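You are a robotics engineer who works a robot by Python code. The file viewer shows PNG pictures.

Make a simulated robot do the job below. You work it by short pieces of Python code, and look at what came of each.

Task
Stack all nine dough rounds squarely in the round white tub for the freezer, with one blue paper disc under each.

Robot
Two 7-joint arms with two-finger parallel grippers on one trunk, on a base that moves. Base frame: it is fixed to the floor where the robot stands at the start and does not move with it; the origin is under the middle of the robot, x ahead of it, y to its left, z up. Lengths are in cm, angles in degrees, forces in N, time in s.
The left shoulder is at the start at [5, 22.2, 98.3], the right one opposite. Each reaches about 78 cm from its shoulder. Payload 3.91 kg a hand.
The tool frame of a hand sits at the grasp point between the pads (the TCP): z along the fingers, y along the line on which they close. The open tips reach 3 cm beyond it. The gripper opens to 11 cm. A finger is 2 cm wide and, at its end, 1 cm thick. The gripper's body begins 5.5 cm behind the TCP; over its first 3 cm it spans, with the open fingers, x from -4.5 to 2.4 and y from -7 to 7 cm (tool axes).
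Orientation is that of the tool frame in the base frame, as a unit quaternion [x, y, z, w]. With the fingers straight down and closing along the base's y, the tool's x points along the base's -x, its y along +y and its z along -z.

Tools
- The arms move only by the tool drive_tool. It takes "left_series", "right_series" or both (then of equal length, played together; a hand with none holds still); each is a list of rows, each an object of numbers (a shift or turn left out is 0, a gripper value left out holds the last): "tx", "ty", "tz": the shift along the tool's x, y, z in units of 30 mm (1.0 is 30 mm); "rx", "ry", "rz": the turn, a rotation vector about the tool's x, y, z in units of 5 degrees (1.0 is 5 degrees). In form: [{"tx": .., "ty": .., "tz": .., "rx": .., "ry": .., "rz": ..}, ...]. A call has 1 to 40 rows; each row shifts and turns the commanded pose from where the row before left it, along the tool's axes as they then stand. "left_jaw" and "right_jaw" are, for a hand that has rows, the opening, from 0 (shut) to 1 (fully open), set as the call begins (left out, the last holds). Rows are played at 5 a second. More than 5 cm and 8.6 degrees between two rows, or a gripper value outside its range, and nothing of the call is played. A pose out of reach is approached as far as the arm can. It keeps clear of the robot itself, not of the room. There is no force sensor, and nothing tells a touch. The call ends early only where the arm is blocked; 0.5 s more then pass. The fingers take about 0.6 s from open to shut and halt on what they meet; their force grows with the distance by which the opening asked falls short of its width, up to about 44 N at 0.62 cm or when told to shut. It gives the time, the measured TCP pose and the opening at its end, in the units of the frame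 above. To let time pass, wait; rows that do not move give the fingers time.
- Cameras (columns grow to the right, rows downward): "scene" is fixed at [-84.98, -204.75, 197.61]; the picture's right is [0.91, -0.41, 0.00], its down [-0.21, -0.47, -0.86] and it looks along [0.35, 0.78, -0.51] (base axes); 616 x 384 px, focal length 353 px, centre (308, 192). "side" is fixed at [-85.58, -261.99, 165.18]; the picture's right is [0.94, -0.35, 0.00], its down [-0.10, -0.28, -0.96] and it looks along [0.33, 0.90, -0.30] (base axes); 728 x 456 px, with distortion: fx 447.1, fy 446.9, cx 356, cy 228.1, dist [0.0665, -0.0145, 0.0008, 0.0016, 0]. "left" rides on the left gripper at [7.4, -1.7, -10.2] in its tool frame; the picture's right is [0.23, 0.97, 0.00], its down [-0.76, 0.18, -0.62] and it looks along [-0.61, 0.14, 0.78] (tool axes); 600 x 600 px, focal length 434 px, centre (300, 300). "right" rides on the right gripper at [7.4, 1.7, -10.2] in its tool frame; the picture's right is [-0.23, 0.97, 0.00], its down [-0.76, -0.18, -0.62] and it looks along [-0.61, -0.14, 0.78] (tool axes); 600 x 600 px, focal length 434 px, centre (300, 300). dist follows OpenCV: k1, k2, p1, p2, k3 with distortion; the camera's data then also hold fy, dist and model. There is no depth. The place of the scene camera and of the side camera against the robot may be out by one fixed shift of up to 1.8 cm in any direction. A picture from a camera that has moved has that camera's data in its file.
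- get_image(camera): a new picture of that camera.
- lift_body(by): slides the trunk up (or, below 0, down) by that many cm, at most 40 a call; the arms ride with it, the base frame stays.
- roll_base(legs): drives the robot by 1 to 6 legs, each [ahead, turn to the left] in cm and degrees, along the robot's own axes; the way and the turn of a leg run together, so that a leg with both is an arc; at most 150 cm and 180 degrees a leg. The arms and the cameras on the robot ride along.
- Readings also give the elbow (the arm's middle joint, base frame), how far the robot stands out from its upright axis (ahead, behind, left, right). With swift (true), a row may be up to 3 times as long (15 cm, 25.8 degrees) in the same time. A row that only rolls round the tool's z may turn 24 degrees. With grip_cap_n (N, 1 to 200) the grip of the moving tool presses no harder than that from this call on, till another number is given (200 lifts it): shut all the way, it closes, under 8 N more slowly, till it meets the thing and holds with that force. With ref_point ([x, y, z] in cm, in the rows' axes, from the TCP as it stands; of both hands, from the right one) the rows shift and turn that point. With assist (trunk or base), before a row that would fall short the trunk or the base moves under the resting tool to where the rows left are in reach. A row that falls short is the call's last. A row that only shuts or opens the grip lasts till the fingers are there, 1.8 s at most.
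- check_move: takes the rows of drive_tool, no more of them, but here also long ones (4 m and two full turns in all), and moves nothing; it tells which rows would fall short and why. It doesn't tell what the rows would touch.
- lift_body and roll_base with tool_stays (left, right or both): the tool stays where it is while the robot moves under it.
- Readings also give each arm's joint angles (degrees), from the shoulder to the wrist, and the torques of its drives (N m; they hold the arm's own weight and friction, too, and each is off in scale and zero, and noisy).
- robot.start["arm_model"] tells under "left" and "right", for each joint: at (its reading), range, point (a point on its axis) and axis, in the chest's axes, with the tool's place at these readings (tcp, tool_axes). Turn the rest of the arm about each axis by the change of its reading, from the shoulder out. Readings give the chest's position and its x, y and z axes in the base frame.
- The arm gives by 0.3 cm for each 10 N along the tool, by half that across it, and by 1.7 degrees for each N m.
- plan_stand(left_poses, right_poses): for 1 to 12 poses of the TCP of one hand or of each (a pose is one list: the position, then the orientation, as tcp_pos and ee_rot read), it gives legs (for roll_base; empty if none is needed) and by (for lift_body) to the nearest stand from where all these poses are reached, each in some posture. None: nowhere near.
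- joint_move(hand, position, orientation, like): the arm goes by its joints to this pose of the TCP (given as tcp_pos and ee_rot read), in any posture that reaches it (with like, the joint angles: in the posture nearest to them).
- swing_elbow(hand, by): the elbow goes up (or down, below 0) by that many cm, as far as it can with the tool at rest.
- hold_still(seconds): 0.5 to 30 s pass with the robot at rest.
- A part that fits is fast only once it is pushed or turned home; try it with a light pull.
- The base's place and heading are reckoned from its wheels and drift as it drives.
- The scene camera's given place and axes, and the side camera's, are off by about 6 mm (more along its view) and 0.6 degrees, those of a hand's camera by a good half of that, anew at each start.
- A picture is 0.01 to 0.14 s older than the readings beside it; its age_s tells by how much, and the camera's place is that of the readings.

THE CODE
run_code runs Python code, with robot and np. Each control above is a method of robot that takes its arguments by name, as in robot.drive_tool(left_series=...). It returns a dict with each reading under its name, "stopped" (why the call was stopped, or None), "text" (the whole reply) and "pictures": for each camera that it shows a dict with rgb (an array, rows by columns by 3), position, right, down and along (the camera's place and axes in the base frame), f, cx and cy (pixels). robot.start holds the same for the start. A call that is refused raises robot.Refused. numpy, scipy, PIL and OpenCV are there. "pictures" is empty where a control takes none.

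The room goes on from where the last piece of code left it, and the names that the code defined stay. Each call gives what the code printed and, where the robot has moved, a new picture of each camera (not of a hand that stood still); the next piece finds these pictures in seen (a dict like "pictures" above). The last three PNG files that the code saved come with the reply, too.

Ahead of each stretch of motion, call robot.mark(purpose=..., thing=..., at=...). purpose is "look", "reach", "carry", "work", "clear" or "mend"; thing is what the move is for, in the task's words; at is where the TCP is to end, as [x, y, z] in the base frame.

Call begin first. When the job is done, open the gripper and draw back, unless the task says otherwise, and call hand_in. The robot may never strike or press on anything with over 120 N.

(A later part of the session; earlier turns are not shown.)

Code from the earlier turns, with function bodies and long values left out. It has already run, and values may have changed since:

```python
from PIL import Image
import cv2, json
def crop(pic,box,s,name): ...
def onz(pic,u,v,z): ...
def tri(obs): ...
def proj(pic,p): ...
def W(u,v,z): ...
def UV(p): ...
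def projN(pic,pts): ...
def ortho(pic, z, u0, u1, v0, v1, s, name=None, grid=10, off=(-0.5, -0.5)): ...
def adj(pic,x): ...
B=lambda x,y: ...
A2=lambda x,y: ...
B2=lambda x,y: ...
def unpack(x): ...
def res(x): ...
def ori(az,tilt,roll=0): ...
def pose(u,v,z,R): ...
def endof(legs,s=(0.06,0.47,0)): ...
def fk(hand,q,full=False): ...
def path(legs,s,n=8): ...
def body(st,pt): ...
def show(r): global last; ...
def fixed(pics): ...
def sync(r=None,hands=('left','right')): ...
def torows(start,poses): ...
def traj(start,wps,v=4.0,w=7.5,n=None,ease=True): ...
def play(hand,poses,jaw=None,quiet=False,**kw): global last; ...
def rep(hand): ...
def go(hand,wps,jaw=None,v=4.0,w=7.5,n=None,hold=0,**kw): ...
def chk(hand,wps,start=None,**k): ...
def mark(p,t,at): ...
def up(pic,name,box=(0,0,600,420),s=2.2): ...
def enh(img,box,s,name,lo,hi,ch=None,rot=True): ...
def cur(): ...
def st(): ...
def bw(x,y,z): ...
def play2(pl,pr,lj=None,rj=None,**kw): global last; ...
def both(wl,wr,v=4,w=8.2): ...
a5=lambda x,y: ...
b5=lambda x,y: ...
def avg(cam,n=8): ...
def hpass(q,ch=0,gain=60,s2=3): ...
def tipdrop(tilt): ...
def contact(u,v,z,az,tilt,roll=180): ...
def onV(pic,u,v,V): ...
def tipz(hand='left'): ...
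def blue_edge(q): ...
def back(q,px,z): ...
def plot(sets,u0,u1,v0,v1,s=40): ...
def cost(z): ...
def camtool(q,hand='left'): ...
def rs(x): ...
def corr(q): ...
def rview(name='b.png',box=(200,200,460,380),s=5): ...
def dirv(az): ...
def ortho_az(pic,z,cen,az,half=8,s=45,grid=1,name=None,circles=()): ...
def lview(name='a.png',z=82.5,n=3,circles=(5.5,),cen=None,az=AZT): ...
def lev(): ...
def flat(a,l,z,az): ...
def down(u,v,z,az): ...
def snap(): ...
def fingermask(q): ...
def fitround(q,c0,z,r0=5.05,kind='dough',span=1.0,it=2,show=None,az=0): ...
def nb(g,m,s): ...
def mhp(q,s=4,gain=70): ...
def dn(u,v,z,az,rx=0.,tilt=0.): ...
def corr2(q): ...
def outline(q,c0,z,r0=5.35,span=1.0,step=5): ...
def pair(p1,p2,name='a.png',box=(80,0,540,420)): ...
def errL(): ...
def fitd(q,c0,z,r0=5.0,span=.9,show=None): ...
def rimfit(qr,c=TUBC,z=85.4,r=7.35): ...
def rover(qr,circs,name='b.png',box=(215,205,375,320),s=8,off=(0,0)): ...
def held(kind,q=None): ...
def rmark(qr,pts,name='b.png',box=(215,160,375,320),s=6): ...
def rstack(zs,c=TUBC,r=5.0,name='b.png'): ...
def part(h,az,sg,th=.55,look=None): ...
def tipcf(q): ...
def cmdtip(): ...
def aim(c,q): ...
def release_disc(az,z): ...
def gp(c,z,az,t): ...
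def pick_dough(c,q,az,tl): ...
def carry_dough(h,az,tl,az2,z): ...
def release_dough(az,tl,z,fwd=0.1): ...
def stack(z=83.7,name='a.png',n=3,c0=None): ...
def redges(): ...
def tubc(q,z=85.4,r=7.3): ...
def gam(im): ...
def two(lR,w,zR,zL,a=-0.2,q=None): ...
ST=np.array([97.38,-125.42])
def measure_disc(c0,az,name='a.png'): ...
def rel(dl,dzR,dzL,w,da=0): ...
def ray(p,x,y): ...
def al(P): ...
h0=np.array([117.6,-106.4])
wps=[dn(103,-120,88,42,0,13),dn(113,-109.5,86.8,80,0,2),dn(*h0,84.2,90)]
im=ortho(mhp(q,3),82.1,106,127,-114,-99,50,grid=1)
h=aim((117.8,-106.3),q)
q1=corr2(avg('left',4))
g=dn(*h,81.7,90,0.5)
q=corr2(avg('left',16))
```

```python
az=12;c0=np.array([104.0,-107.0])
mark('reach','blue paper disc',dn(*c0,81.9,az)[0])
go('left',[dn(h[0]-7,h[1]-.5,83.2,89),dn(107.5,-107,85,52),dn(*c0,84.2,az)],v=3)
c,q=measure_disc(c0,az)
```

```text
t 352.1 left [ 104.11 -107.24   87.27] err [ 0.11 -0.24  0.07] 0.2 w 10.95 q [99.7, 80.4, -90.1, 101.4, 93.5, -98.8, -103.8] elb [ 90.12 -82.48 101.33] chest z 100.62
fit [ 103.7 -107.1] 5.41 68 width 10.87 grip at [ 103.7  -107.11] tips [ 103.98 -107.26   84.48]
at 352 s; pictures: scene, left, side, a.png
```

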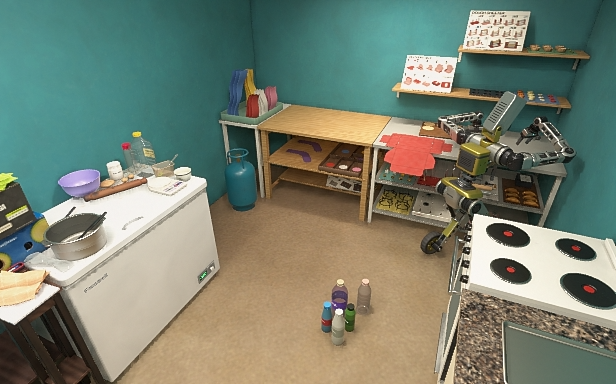

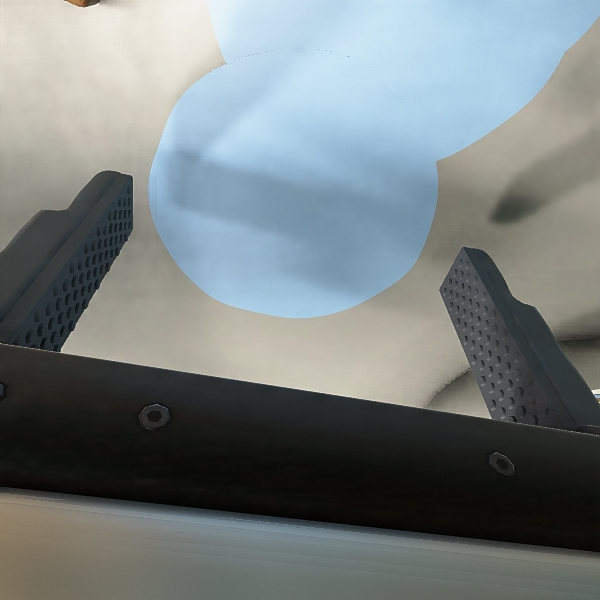

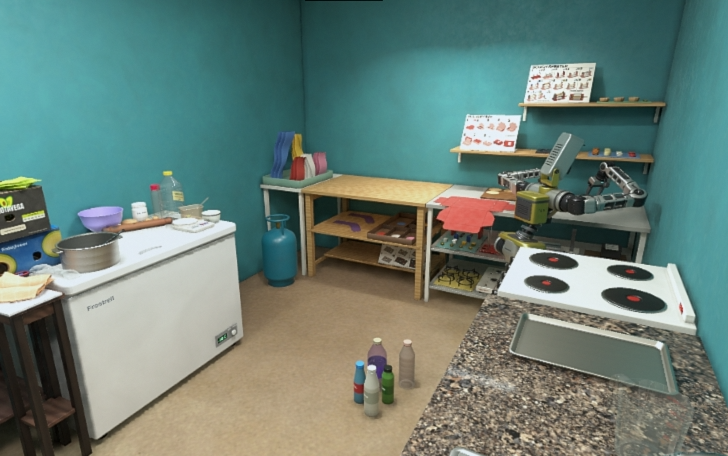

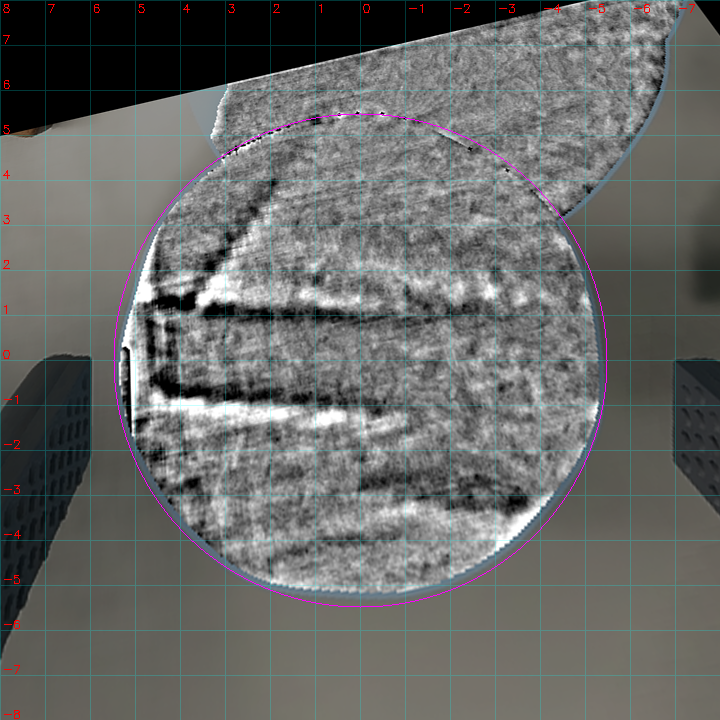

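```python
c=c+0.06*dirv(az)
h=aim(c,q);g=dn(*h,81.9,az)
go('left',[dn(*h,82.9,az),g],v=1.3);print('lev',lev())
p1=avg('left',1)
go('left',[g],jaw=0.65,quiet=True)
p2=avg('left',1);pair(p1,p2)
```

```text
t 352.9 left [ 103.76 -106.92   85.  ] err [-0.02 -0.08  0.1 ] 0.2 w 10.95 q [97.0, 81.8, -91.1, 103.0, 92.3, -95.2, -103.6] elb [ 89.4  -81.71 101.17] chest z 100.63
lev 0.15
at 354 s; pictures: scene, left, side, a.png
```

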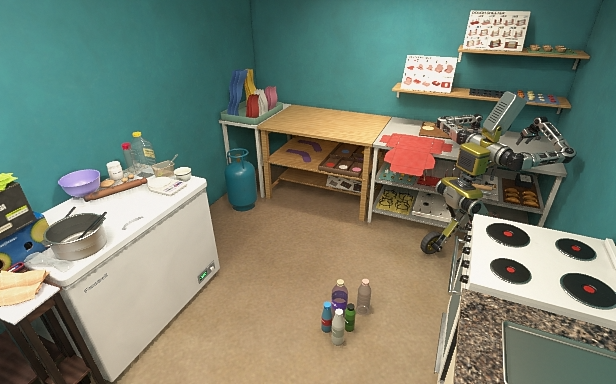

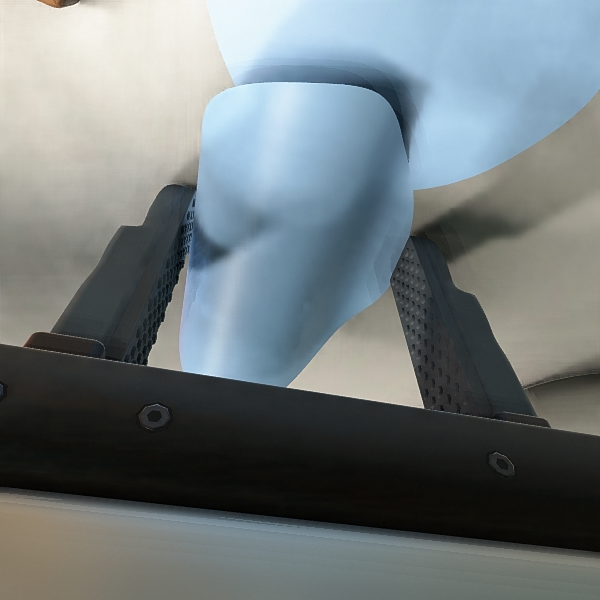

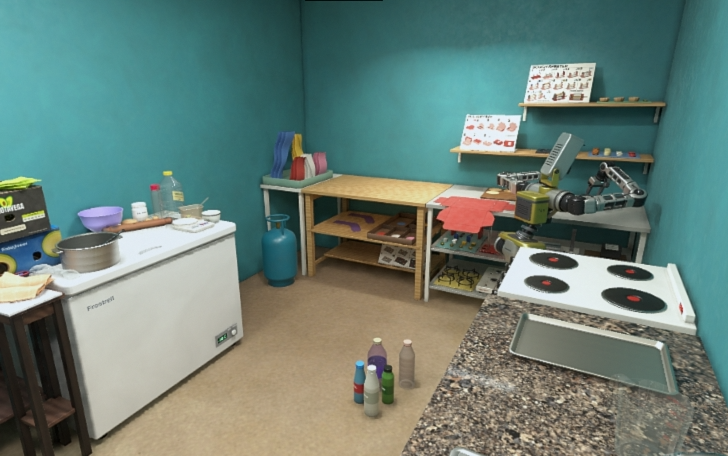

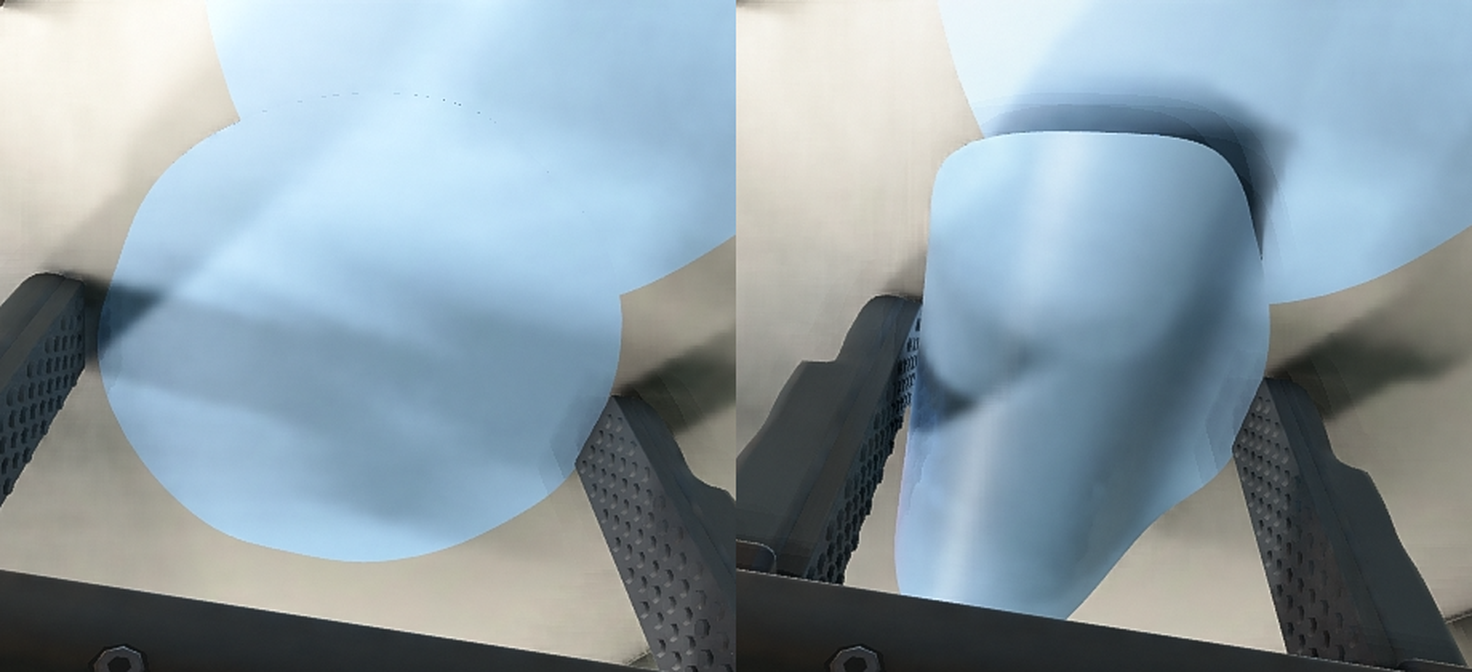

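```python
mark('mend','blue paper disc',g[0])
Ld=dirv(az+90)
go('left',[g],jaw=1.0,n=1,quiet=True)
h2=h-0.55*Ld
go('left',[dn(*h,82.06,az,-1.7),dn(*h2,82.06,az,-1.7),dn(*h2,81.9,az,0)],n=6)
print('lev',lev())
q=corr2(avg('left',4));t=tipcf(q);print(t)
ortho_az(q,82.08,t[:2],az,7,60,name='a.png',circles=(5.49,));
```

```text
t 355.7 left [ 103.96 -107.41   85.15] err [ 0.07 -0.04  0.25] 0.2 w 10.96 q [96.6, 80.7, -90.8, 102.3, 92.4, -95.2, -103.3] elb [ 89.83 -82.17 101.35] chest z 100.62
lev 0.2
[ 103.78 -107.41   82.11]
at 356 s; pictures: scene, left, side, a.png
```

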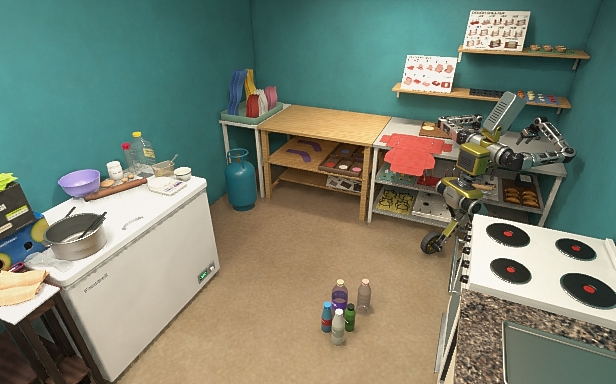

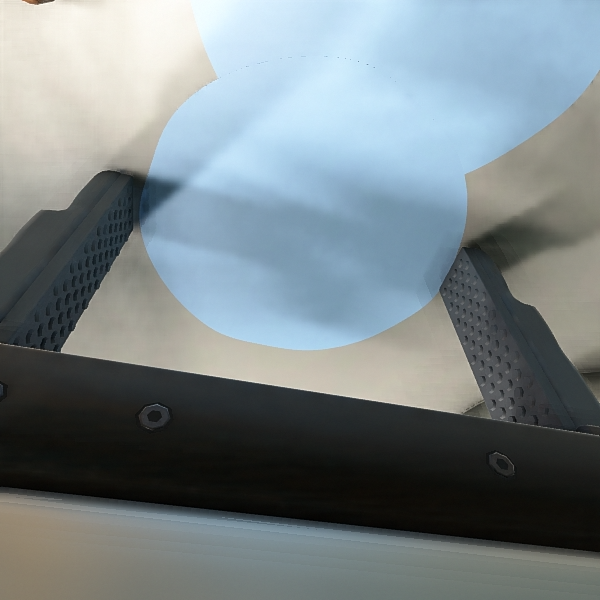

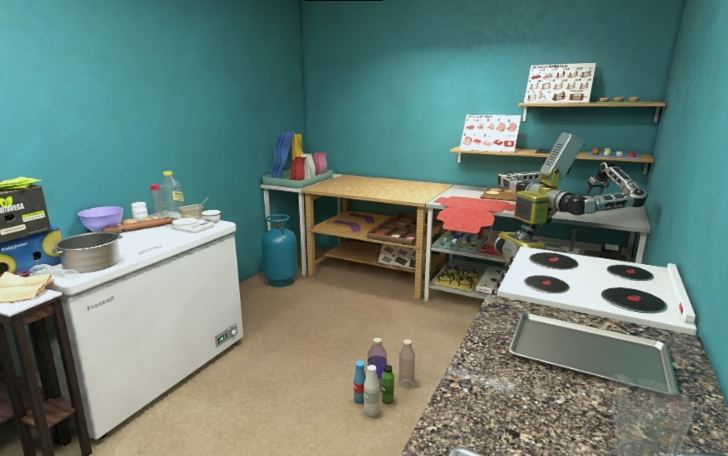

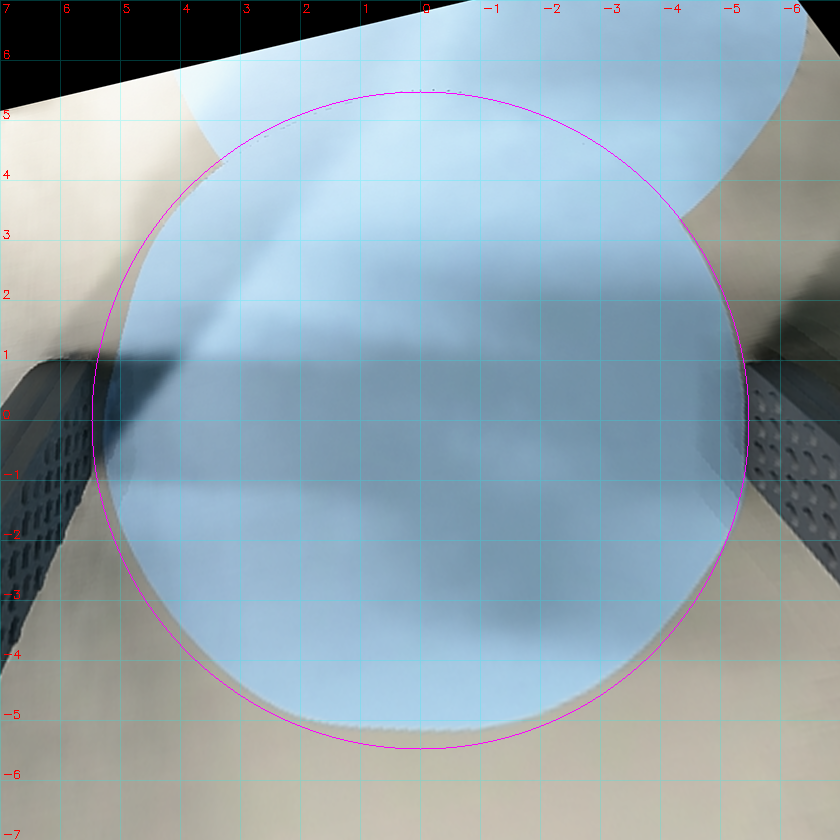

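```python
q=corr2(avg('left',8))
a=Image.fromarray(q['rgb'][225:315,410:500]).resize((720,720),Image.LANCZOS);b=Image.fromarray(p1['rgb'][225:315,410:500]).resize((720,720),Image.LANCZOS)
Image.fromarray(np.hstack([np.array(b),np.array(a)])).save('a.png')
```

```text
at 356 s; pictures: a.png
```

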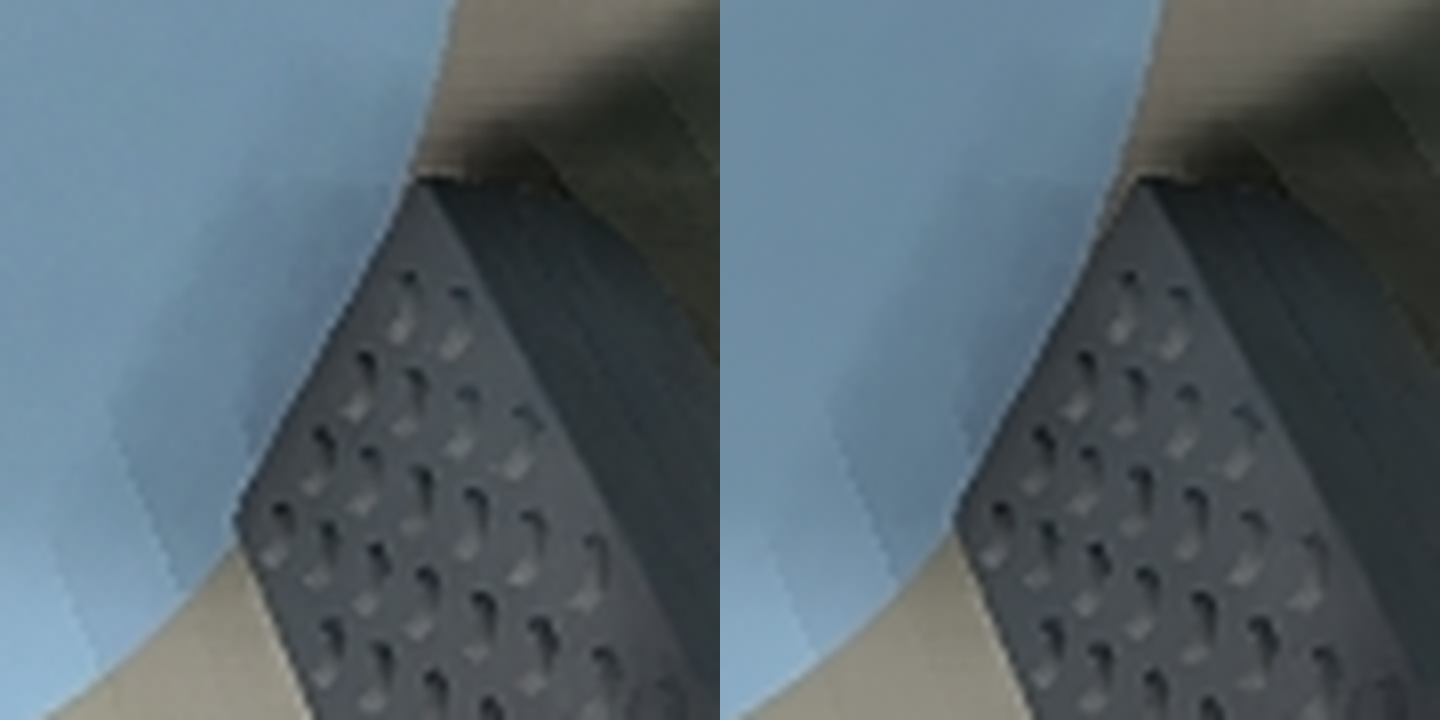

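```python
rx=-3.2;zc=81.9+6.3*np.sin(np.radians(-rx))
go('left',[dn(*h2,zc,az,rx)],n=1,quiet=True)
h3=h2-0.4*Ld
go('left',[dn(*h3,zc,az,rx)],n=2)
q=corr2(avg('left',4));t=tipcf(q);print(t,lev())
ortho_az(q,82.08,t[:2],az,7,60,name='a.png',circles=(5.49,));
```

```text
t 356.9 left [ 103.99 -107.67   85.46] err [ 0.05 -0.06  0.21] 0.2 w 10.95 q [96.6, 82.2, -90.1, 103.4, 93.0, -92.9, -103.5] elb [ 89.14 -81.54 101.22] chest z 100.62
[ 103.94 -107.88   82.4 ] 3.18
at 357 s; pictures: scene, left, side, a.png
```

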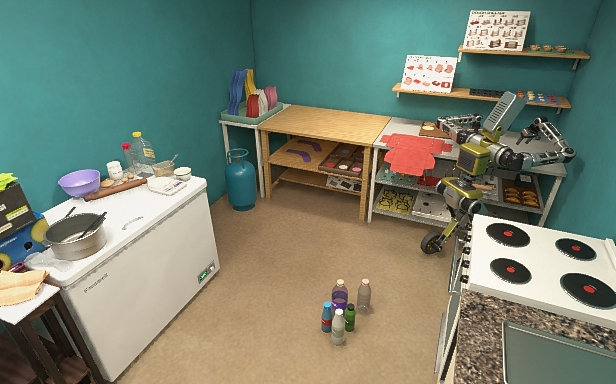

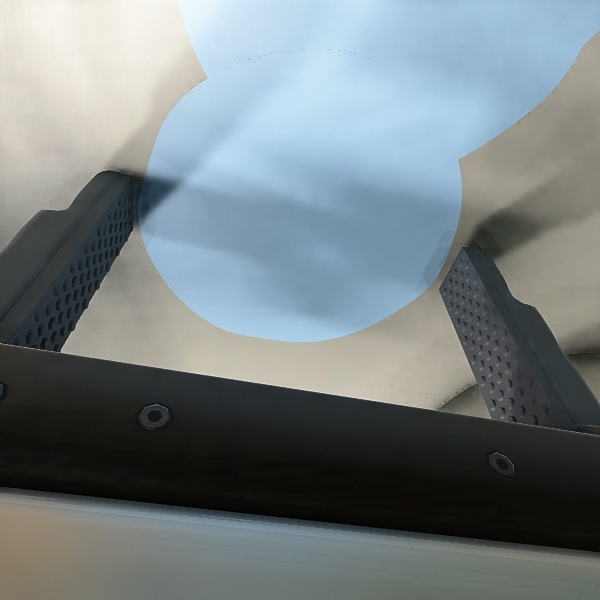

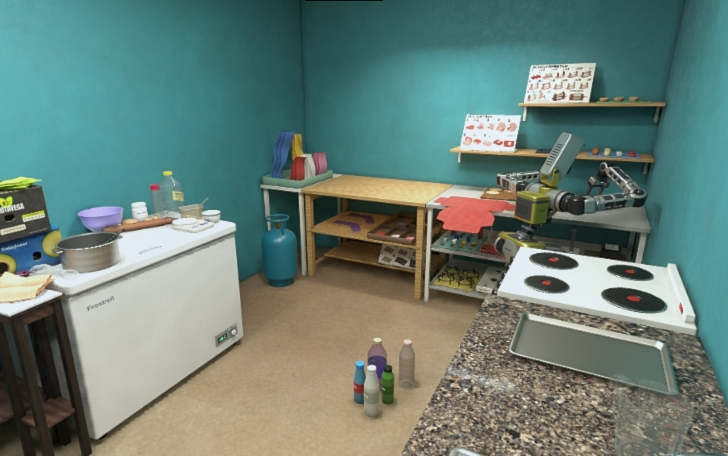

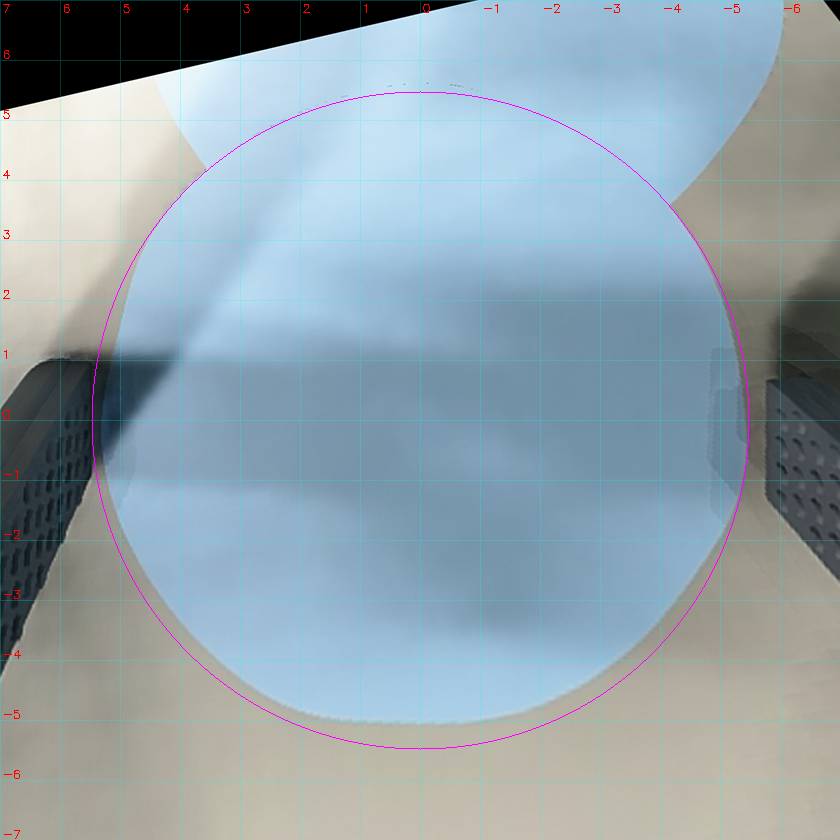

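```python
def widths(q,c,az,offs=range(-40,45,5)):
    E=outline(q,c,82.08,span=.5,step=2);out=[]
    for da in offs:
        x=(E-c)@dirv(az+da+90);y=(E-c)@dirv(az+da);m=np.abs(y)<1.15
        L_=x[m&(x>0)];R_=x[m&(x<0)]
        if len(L_)>5 and len(R_)>5: out.append((az+da,round(np.sort(L_)[-2]-np.sort(R_)[1],2),round((np.sort(L_)[-2]+np.sort(R_)[1])/2,2)))
    return out
q=corr2(avg('left',6))
c=t[:2]+0.28*dirv(az)-0.07*Ld
for w_ in widths(q,c,az): print(w_)
```

```text
(-28, np.float64(10.68), np.float64(0.0))
(-23, np.float64(10.7), np.float64(-0.0))
(-18, np.float64(10.74), np.float64(-0.03))
(-13, np.float64(10.75), np.float64(-0.05))
(-8, np.float64(10.73), np.float64(-0.09))
(-3, np.float64(10.7), np.float64(-0.12))
(2, np.float64(10.73), np.float64(-0.09))
(7, np.float64(10.76), np.float64(-0.05))
(12, np.float64(10.75), np.float64(0.0))
(17, np.float64(10.73), np.float64(0.06))
(22, np.float64(10.72), np.float64(0.08))
(27, np.float64(10.72), np.float64(0.09))
(32, np.float64(10.7), np.float64(0.1))
(37, np.float64(10.7), np.float64(0.1))
(42, np.float64(10.69), np.float64(0.1))
(47, np.float64(10.7), np.float64(0.1))
(52, np.float64(10.69), np.float64(0.11))
at 357 s; pictures: none, as the robot has not moved
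```

```python
k=h3-1.35*dirv(az)-0.08*Ld
ga=contact(k[0],k[1],81.9,az,12)
go('left',[contact(k[0],k[1],82.5,az,10),ga],n=4)
q=corr2(avg('left',3));t=tipcf(q);print(t,lev())
im1=ortho_az(q,82.08,c,az,7,50,circles=(5.49,))
go('left',[ga],jaw=0.7,n=1,quiet=True)
p2=avg('left',1)
Image.fromarray(np.hstack([im1,cv2.resize(p2['rgb'],(700,700))])).save('a.png')
```

```text
t 358.1 left [ 103.05 -108.05   85.24] err [0.03 0.01 0.2 ] 0.3 w 10.95 q [96.3, 81.7, -90.3, 112.9, 81.3, -94.3, -94.8] elb [ 89.72 -82.07 101.12] chest z 100.62
[ 103.62 -108.05   82.43] -0.15
at 359 s; pictures: scene, left, side, a.png
```

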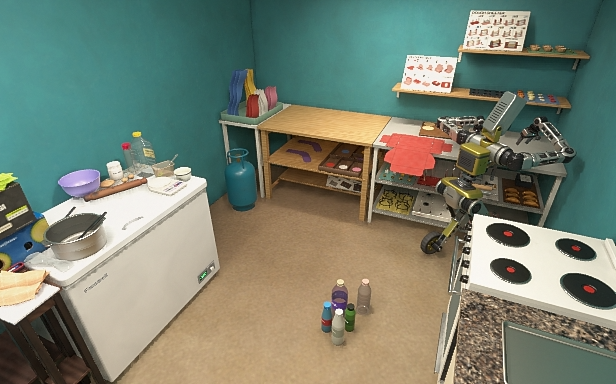

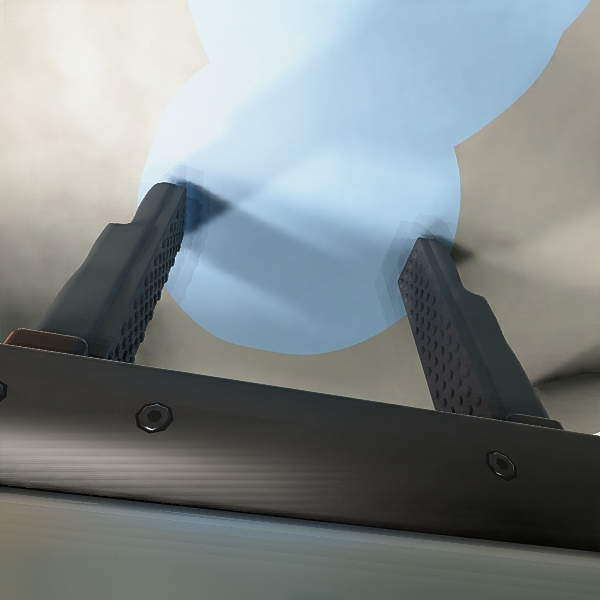

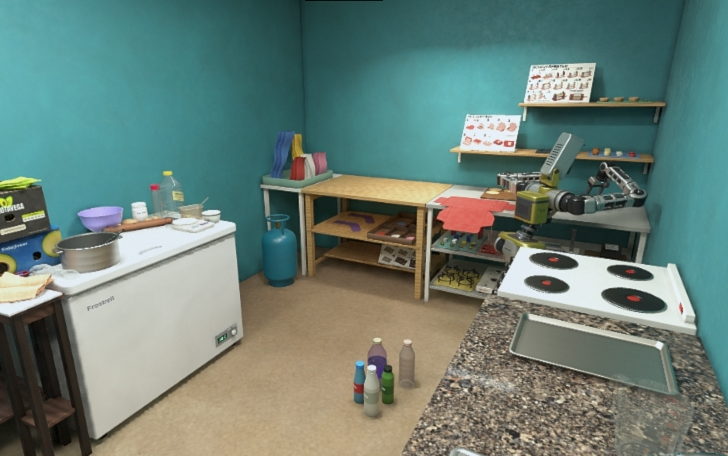

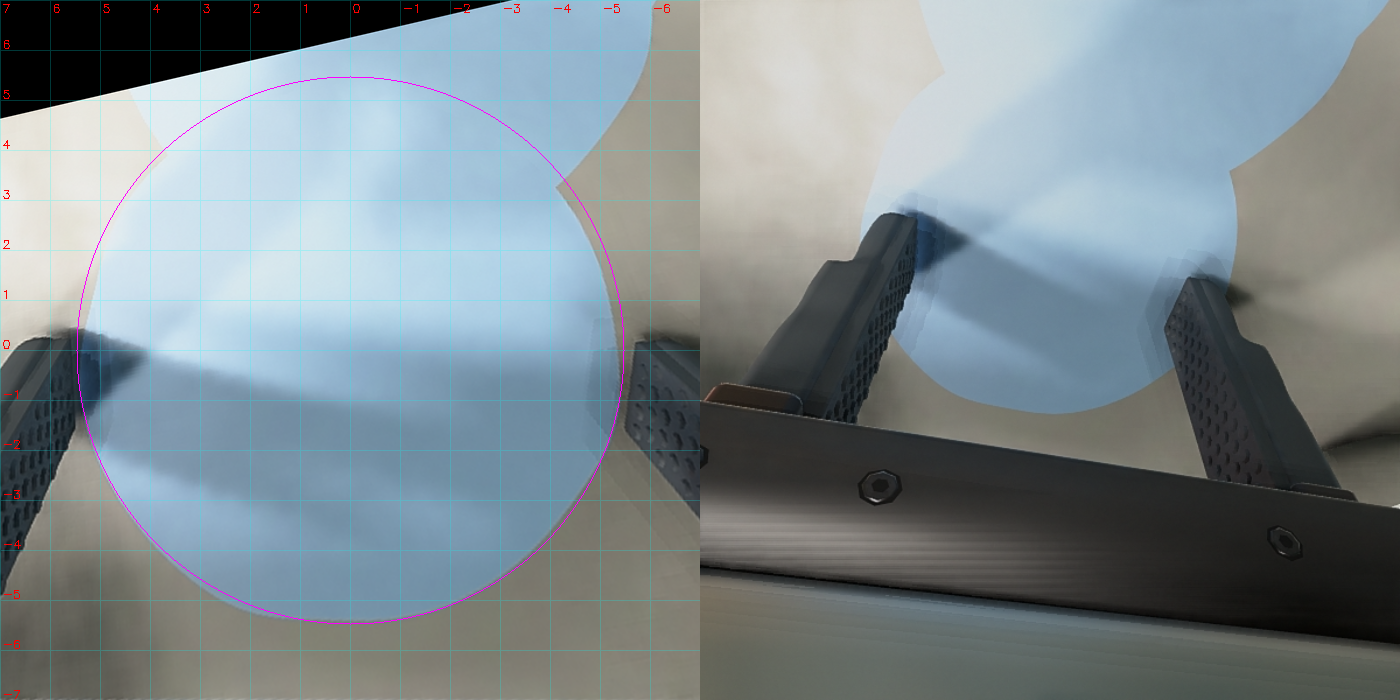

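```python
go('left',[contact(k[0],k[1],82.5,az,11)],n=1,quiet=True)
hc=h3+0.2*dirv(az)+0.0*Ld
go('left',[dn(*hc,82.45,az)],jaw=1.0,n=3)
q=corr2(avg('left',4));t=tipcf(q);print(t,lev())
def lat(q,az,c0):
    E=outline(q,c0,82.08,span=.5,step=2);t=tipcf(q)[:2]
    x=(E-t)@dirv(az+90);y=(E-t)@dirv(az);m=np.abs(y)<1.15
    return np.sort(x[m])[-2],np.sort(x[m])[1]
print(lat(q,az,t[:2]))
ortho_az(q,82.08,t[:2],az,7,60,name='a.png',circles=(5.49,));
```

```text
t 360.3 left [ 104.26 -107.83   85.5 ] err [ 0.09 -0.1   0.05] 0.5 w 10.94 q [95.7, 79.5, -88.9, 101.1, 92.7, -96.4, -103.4] elb [ 90.11 -82.9  101.37] chest z 100.62
[ 104.04 -107.91   82.73] 0.3
(np.float64(5.4065945640370074), np.float64(-5.357350251891888))
at 360 s; pictures: scene, left, side, a.png
```

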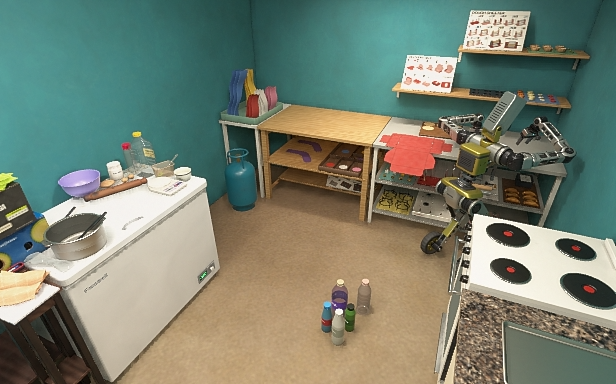

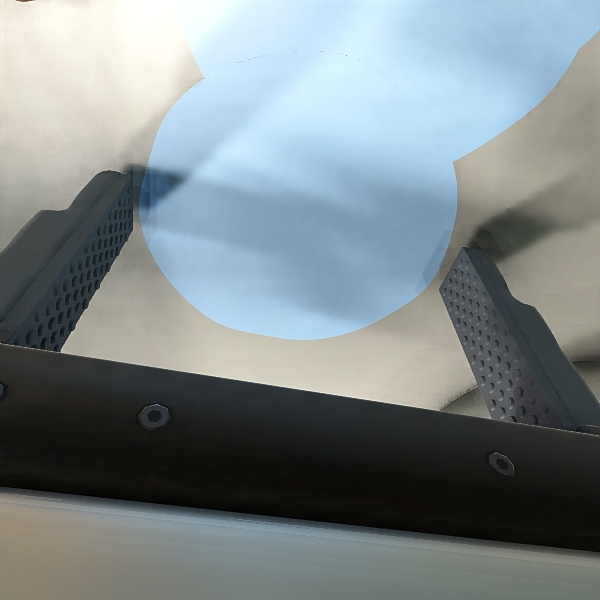

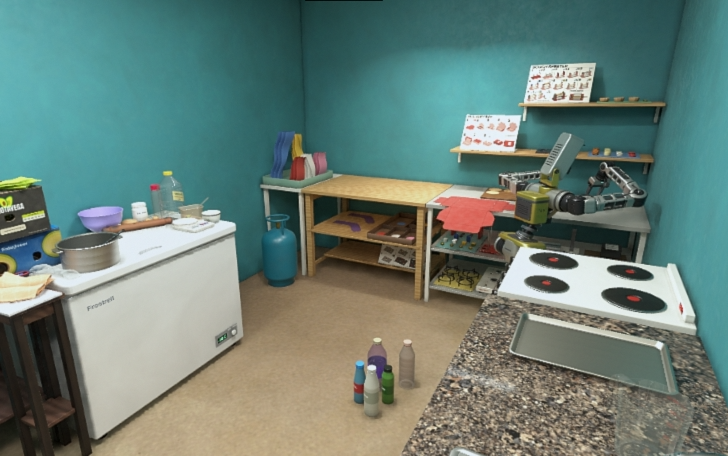

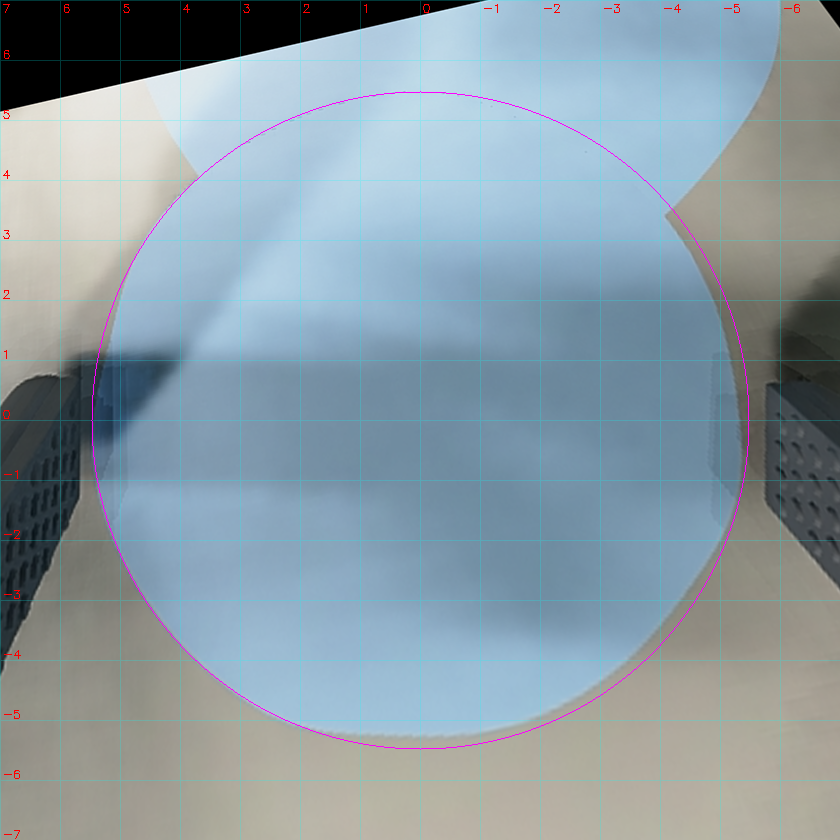

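```python
h=hc-0.03*Ld;g=dn(*h,81.88,az)
go('left',[g],n=2)
p1=avg('left',1)
go('left',[g],jaw=0.65,n=1,quiet=True)
p2=avg('left',1);pair(p1,p2)
```

```text
t 361.2 left [ 104.19 -107.73   85.1 ] err [0.01 0.03 0.22] 0.3 w 10.95 q [95.0, 79.7, -89.1, 101.3, 92.4, -95.5, -103.4] elb [ 90.05 -82.63 101.04] chest z 100.62
at 362 s; pictures: scene, left, side, a.png
```

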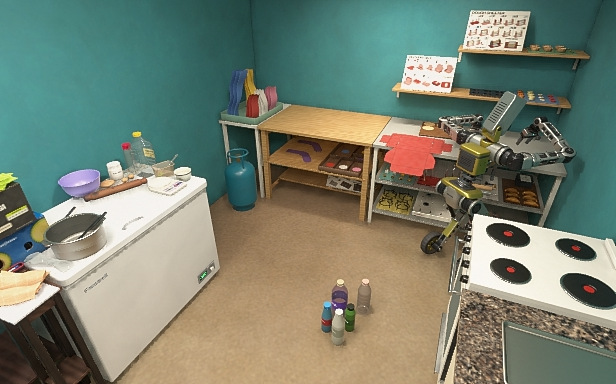

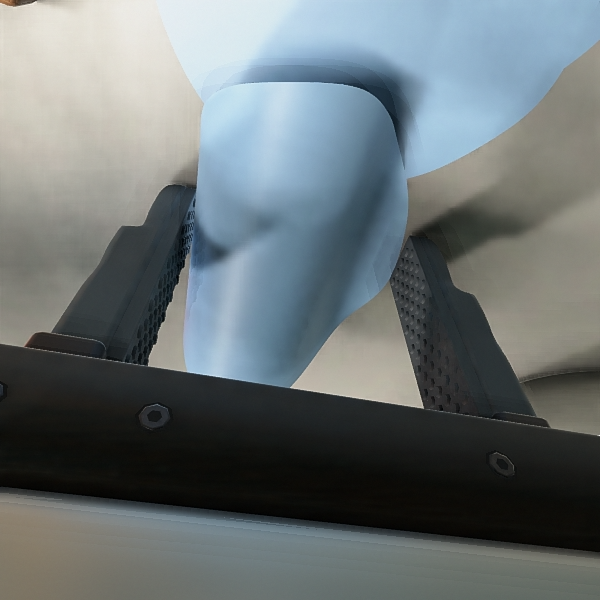

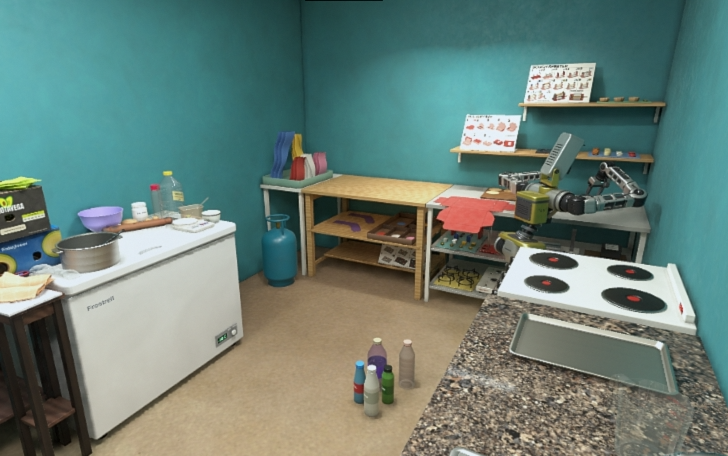

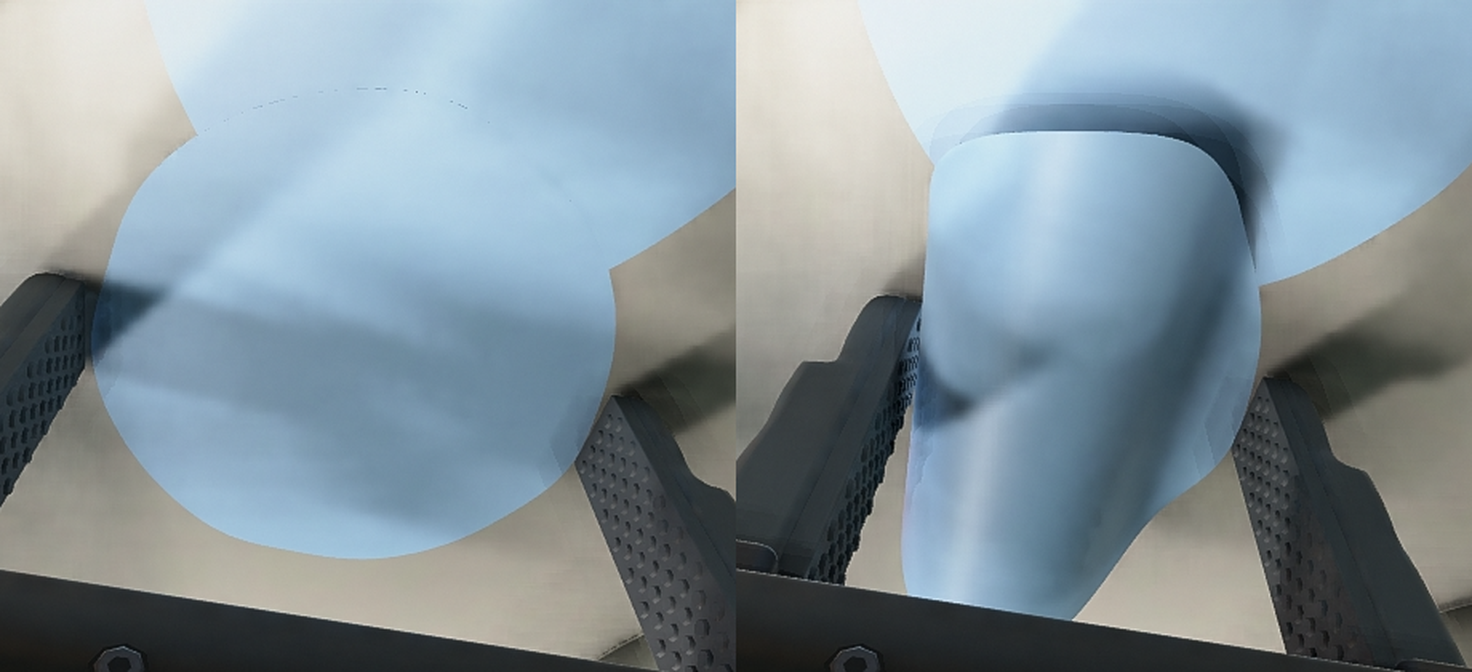

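```python
go('left',[g],jaw=0.33,n=1)
p1=avg('left',1);pair(p2,p1)
```

```text
t 363.5 left [ 104.2  -107.75   85.09] err [0.02 0.01 0.21] 0.4 w 3.48 q [94.9, 79.7, -89.0, 101.3, 92.4, -95.4, -103.4] elb [ 90.05 -82.63 101.04] chest z 100.62
at 364 s; pictures: scene, left, side, a.png
```

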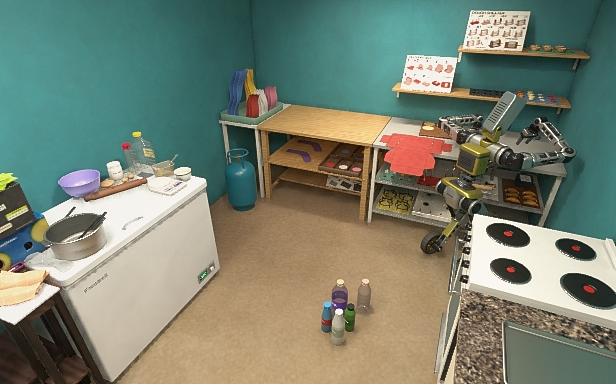

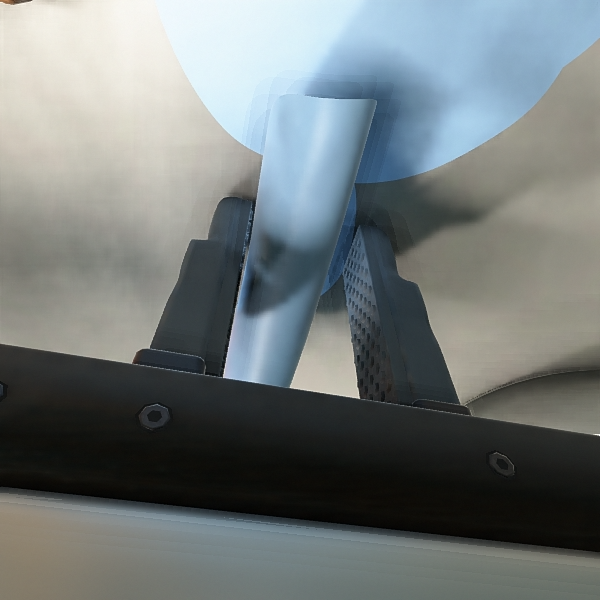

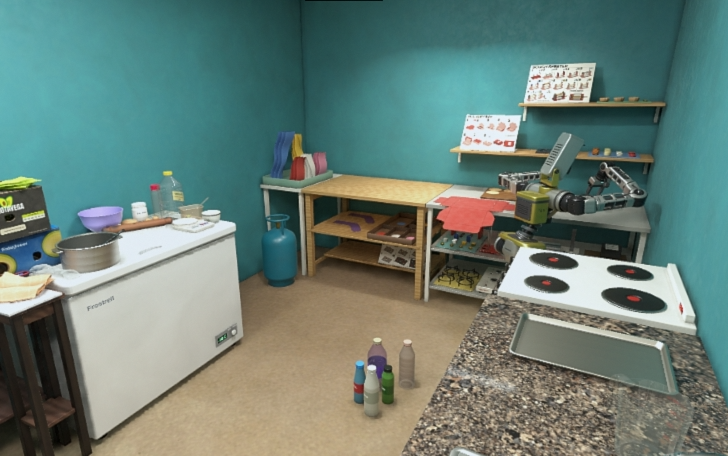

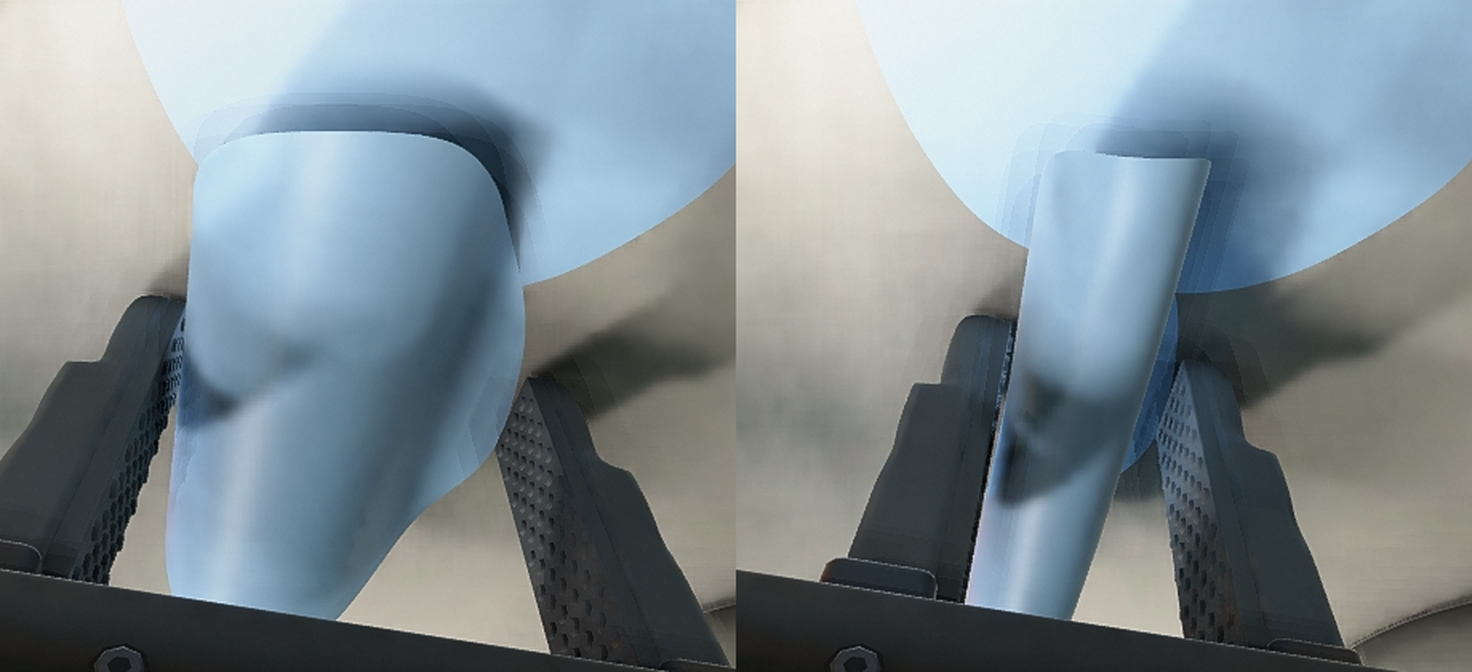

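```python
z=84.75;tg=ST+np.array([0.1,0.1])
mark('carry','blue paper disc',dn(*tg,z,22)[0])
d=(tg-h)/np.linalg.norm(tg-h)
go('left',[dn(*h,82.8,az),dn(*(h+0.5*d),84.5,az)],v=1.0)
p2=avg('left',1);pair(p1,p2)
```

```text
t 365.0 left [ 104.04 -108.22   87.73] err [0.04 0.   0.23] 0.4 w 3.48 q [97.0, 78.5, -86.6, 100.5, 93.6, -99.7, -102.8] elb [ 90.62 -83.05 101.57] chest z 100.62
at 365 s; pictures: scene, left, side, a.png
```

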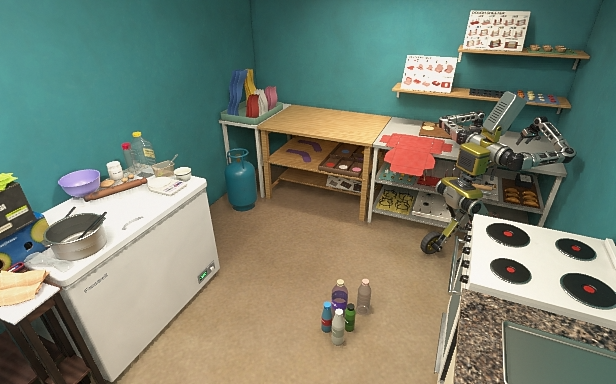

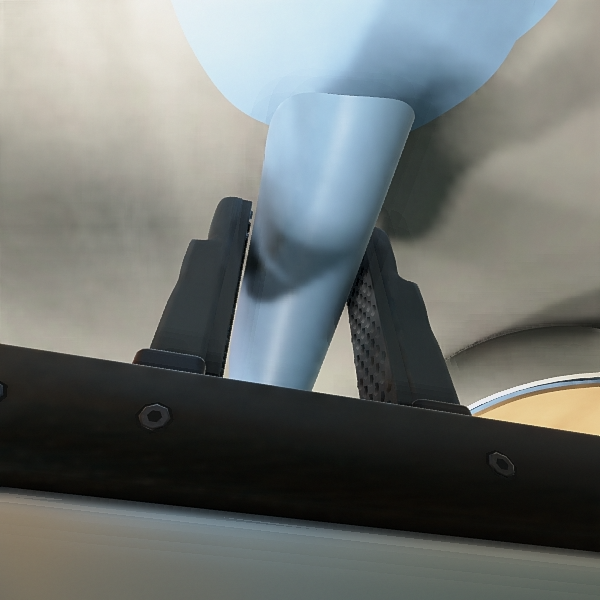

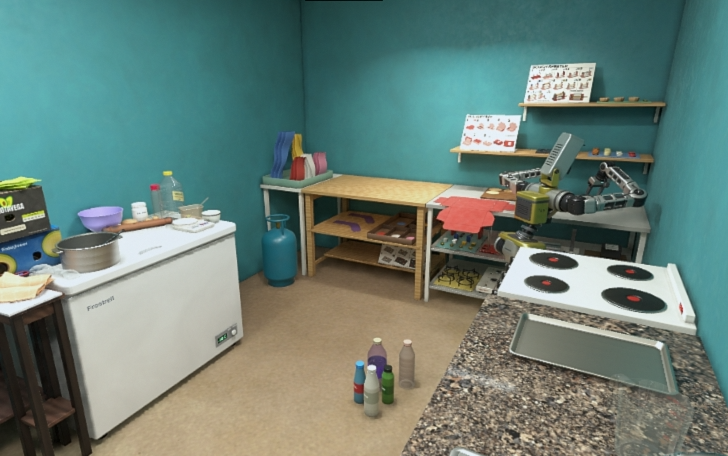

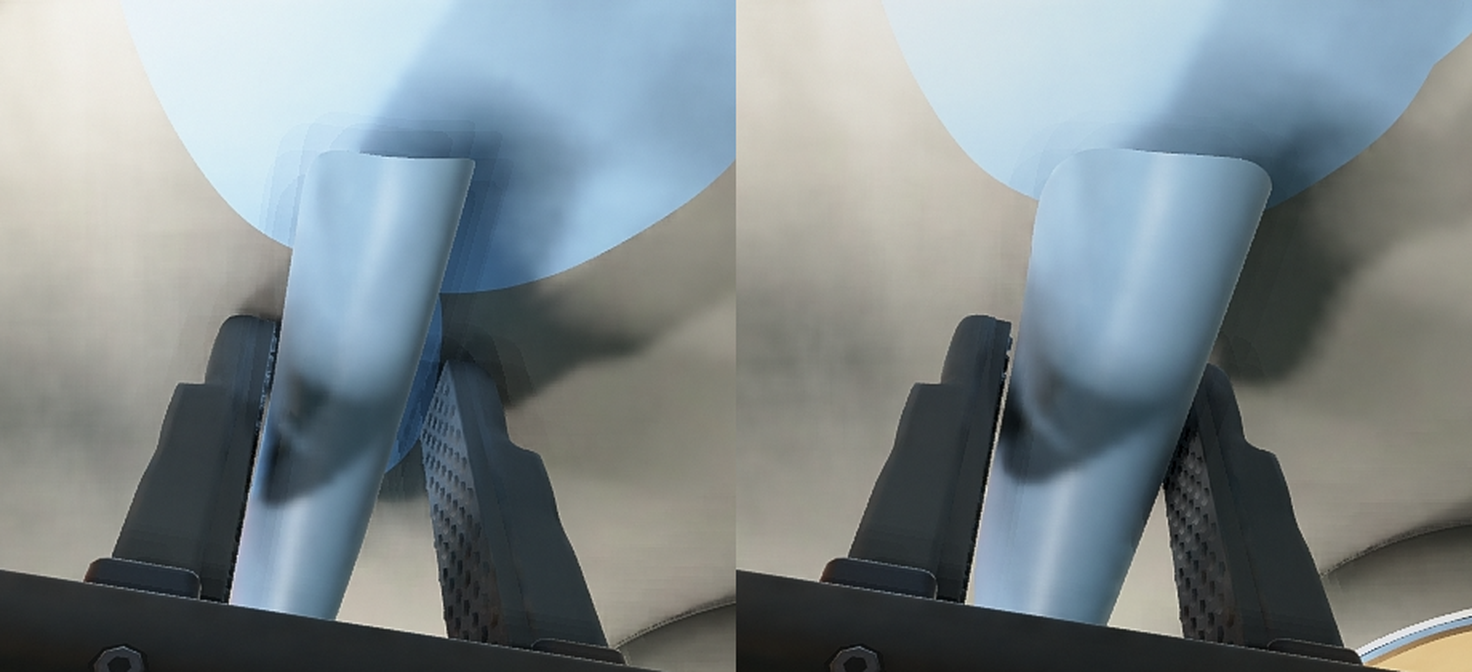

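```python
az=22;Ld=dirv(az+90);z=84.7
tg=ST+0.25*Ld+np.array([0.05,0.05])
go('left',[dn(*(h+4*d),87.5,14),dn(*(tg-3*d),87.6,21),dn(*tg,z+0.5,az)],v=3)
q=corr2(avg('left',1));p1=q
a=q['f32'][130:260,290:340].reshape(-1,3).mean(0);assert a[2]>a[0]+10,a
tb=tubc(q);print(tb)
g=dn(*aim(tb[0][:2]+0.25*Ld+0.1*dirv(az),q),z,az)
go('left',[g],jaw=0.65,v=1.5)
q=corr2(avg('left',2));print(tipcf(q),tubc(q))
ortho_az(q,84.1,ST,az,8,45,name='a.png',circles=(5.35,));rstack((84.1,84.5))
```

```text
t 367.2 left [  97.39 -125.15   88.33] err [ 0.05 -0.02  0.13] 0.1 w 3.48 q [99.8, 50.7, -90.5, 96.0, 96.9, -96.5, -69.4] elb [ 94.65 -96.7  103.99] chest z 100.56
(array([  97.2 , -125.5 ,    7.28]), 50)
t 368.0 left [  97.47 -125.2    87.77] err [ 0.14 -0.08  0.07] 0.1 w 7.16 q [99.2, 50.8, -90.7, 96.1, 96.5, -95.9, -69.6] elb [ 94.58 -96.64 103.59] chest z 100.56
[  97.42 -125.28   84.89] (array([  97.3 , -125.59,    7.3 ]), 41)
at 368 s; pictures: scene, left, side, a.png, b.png
```

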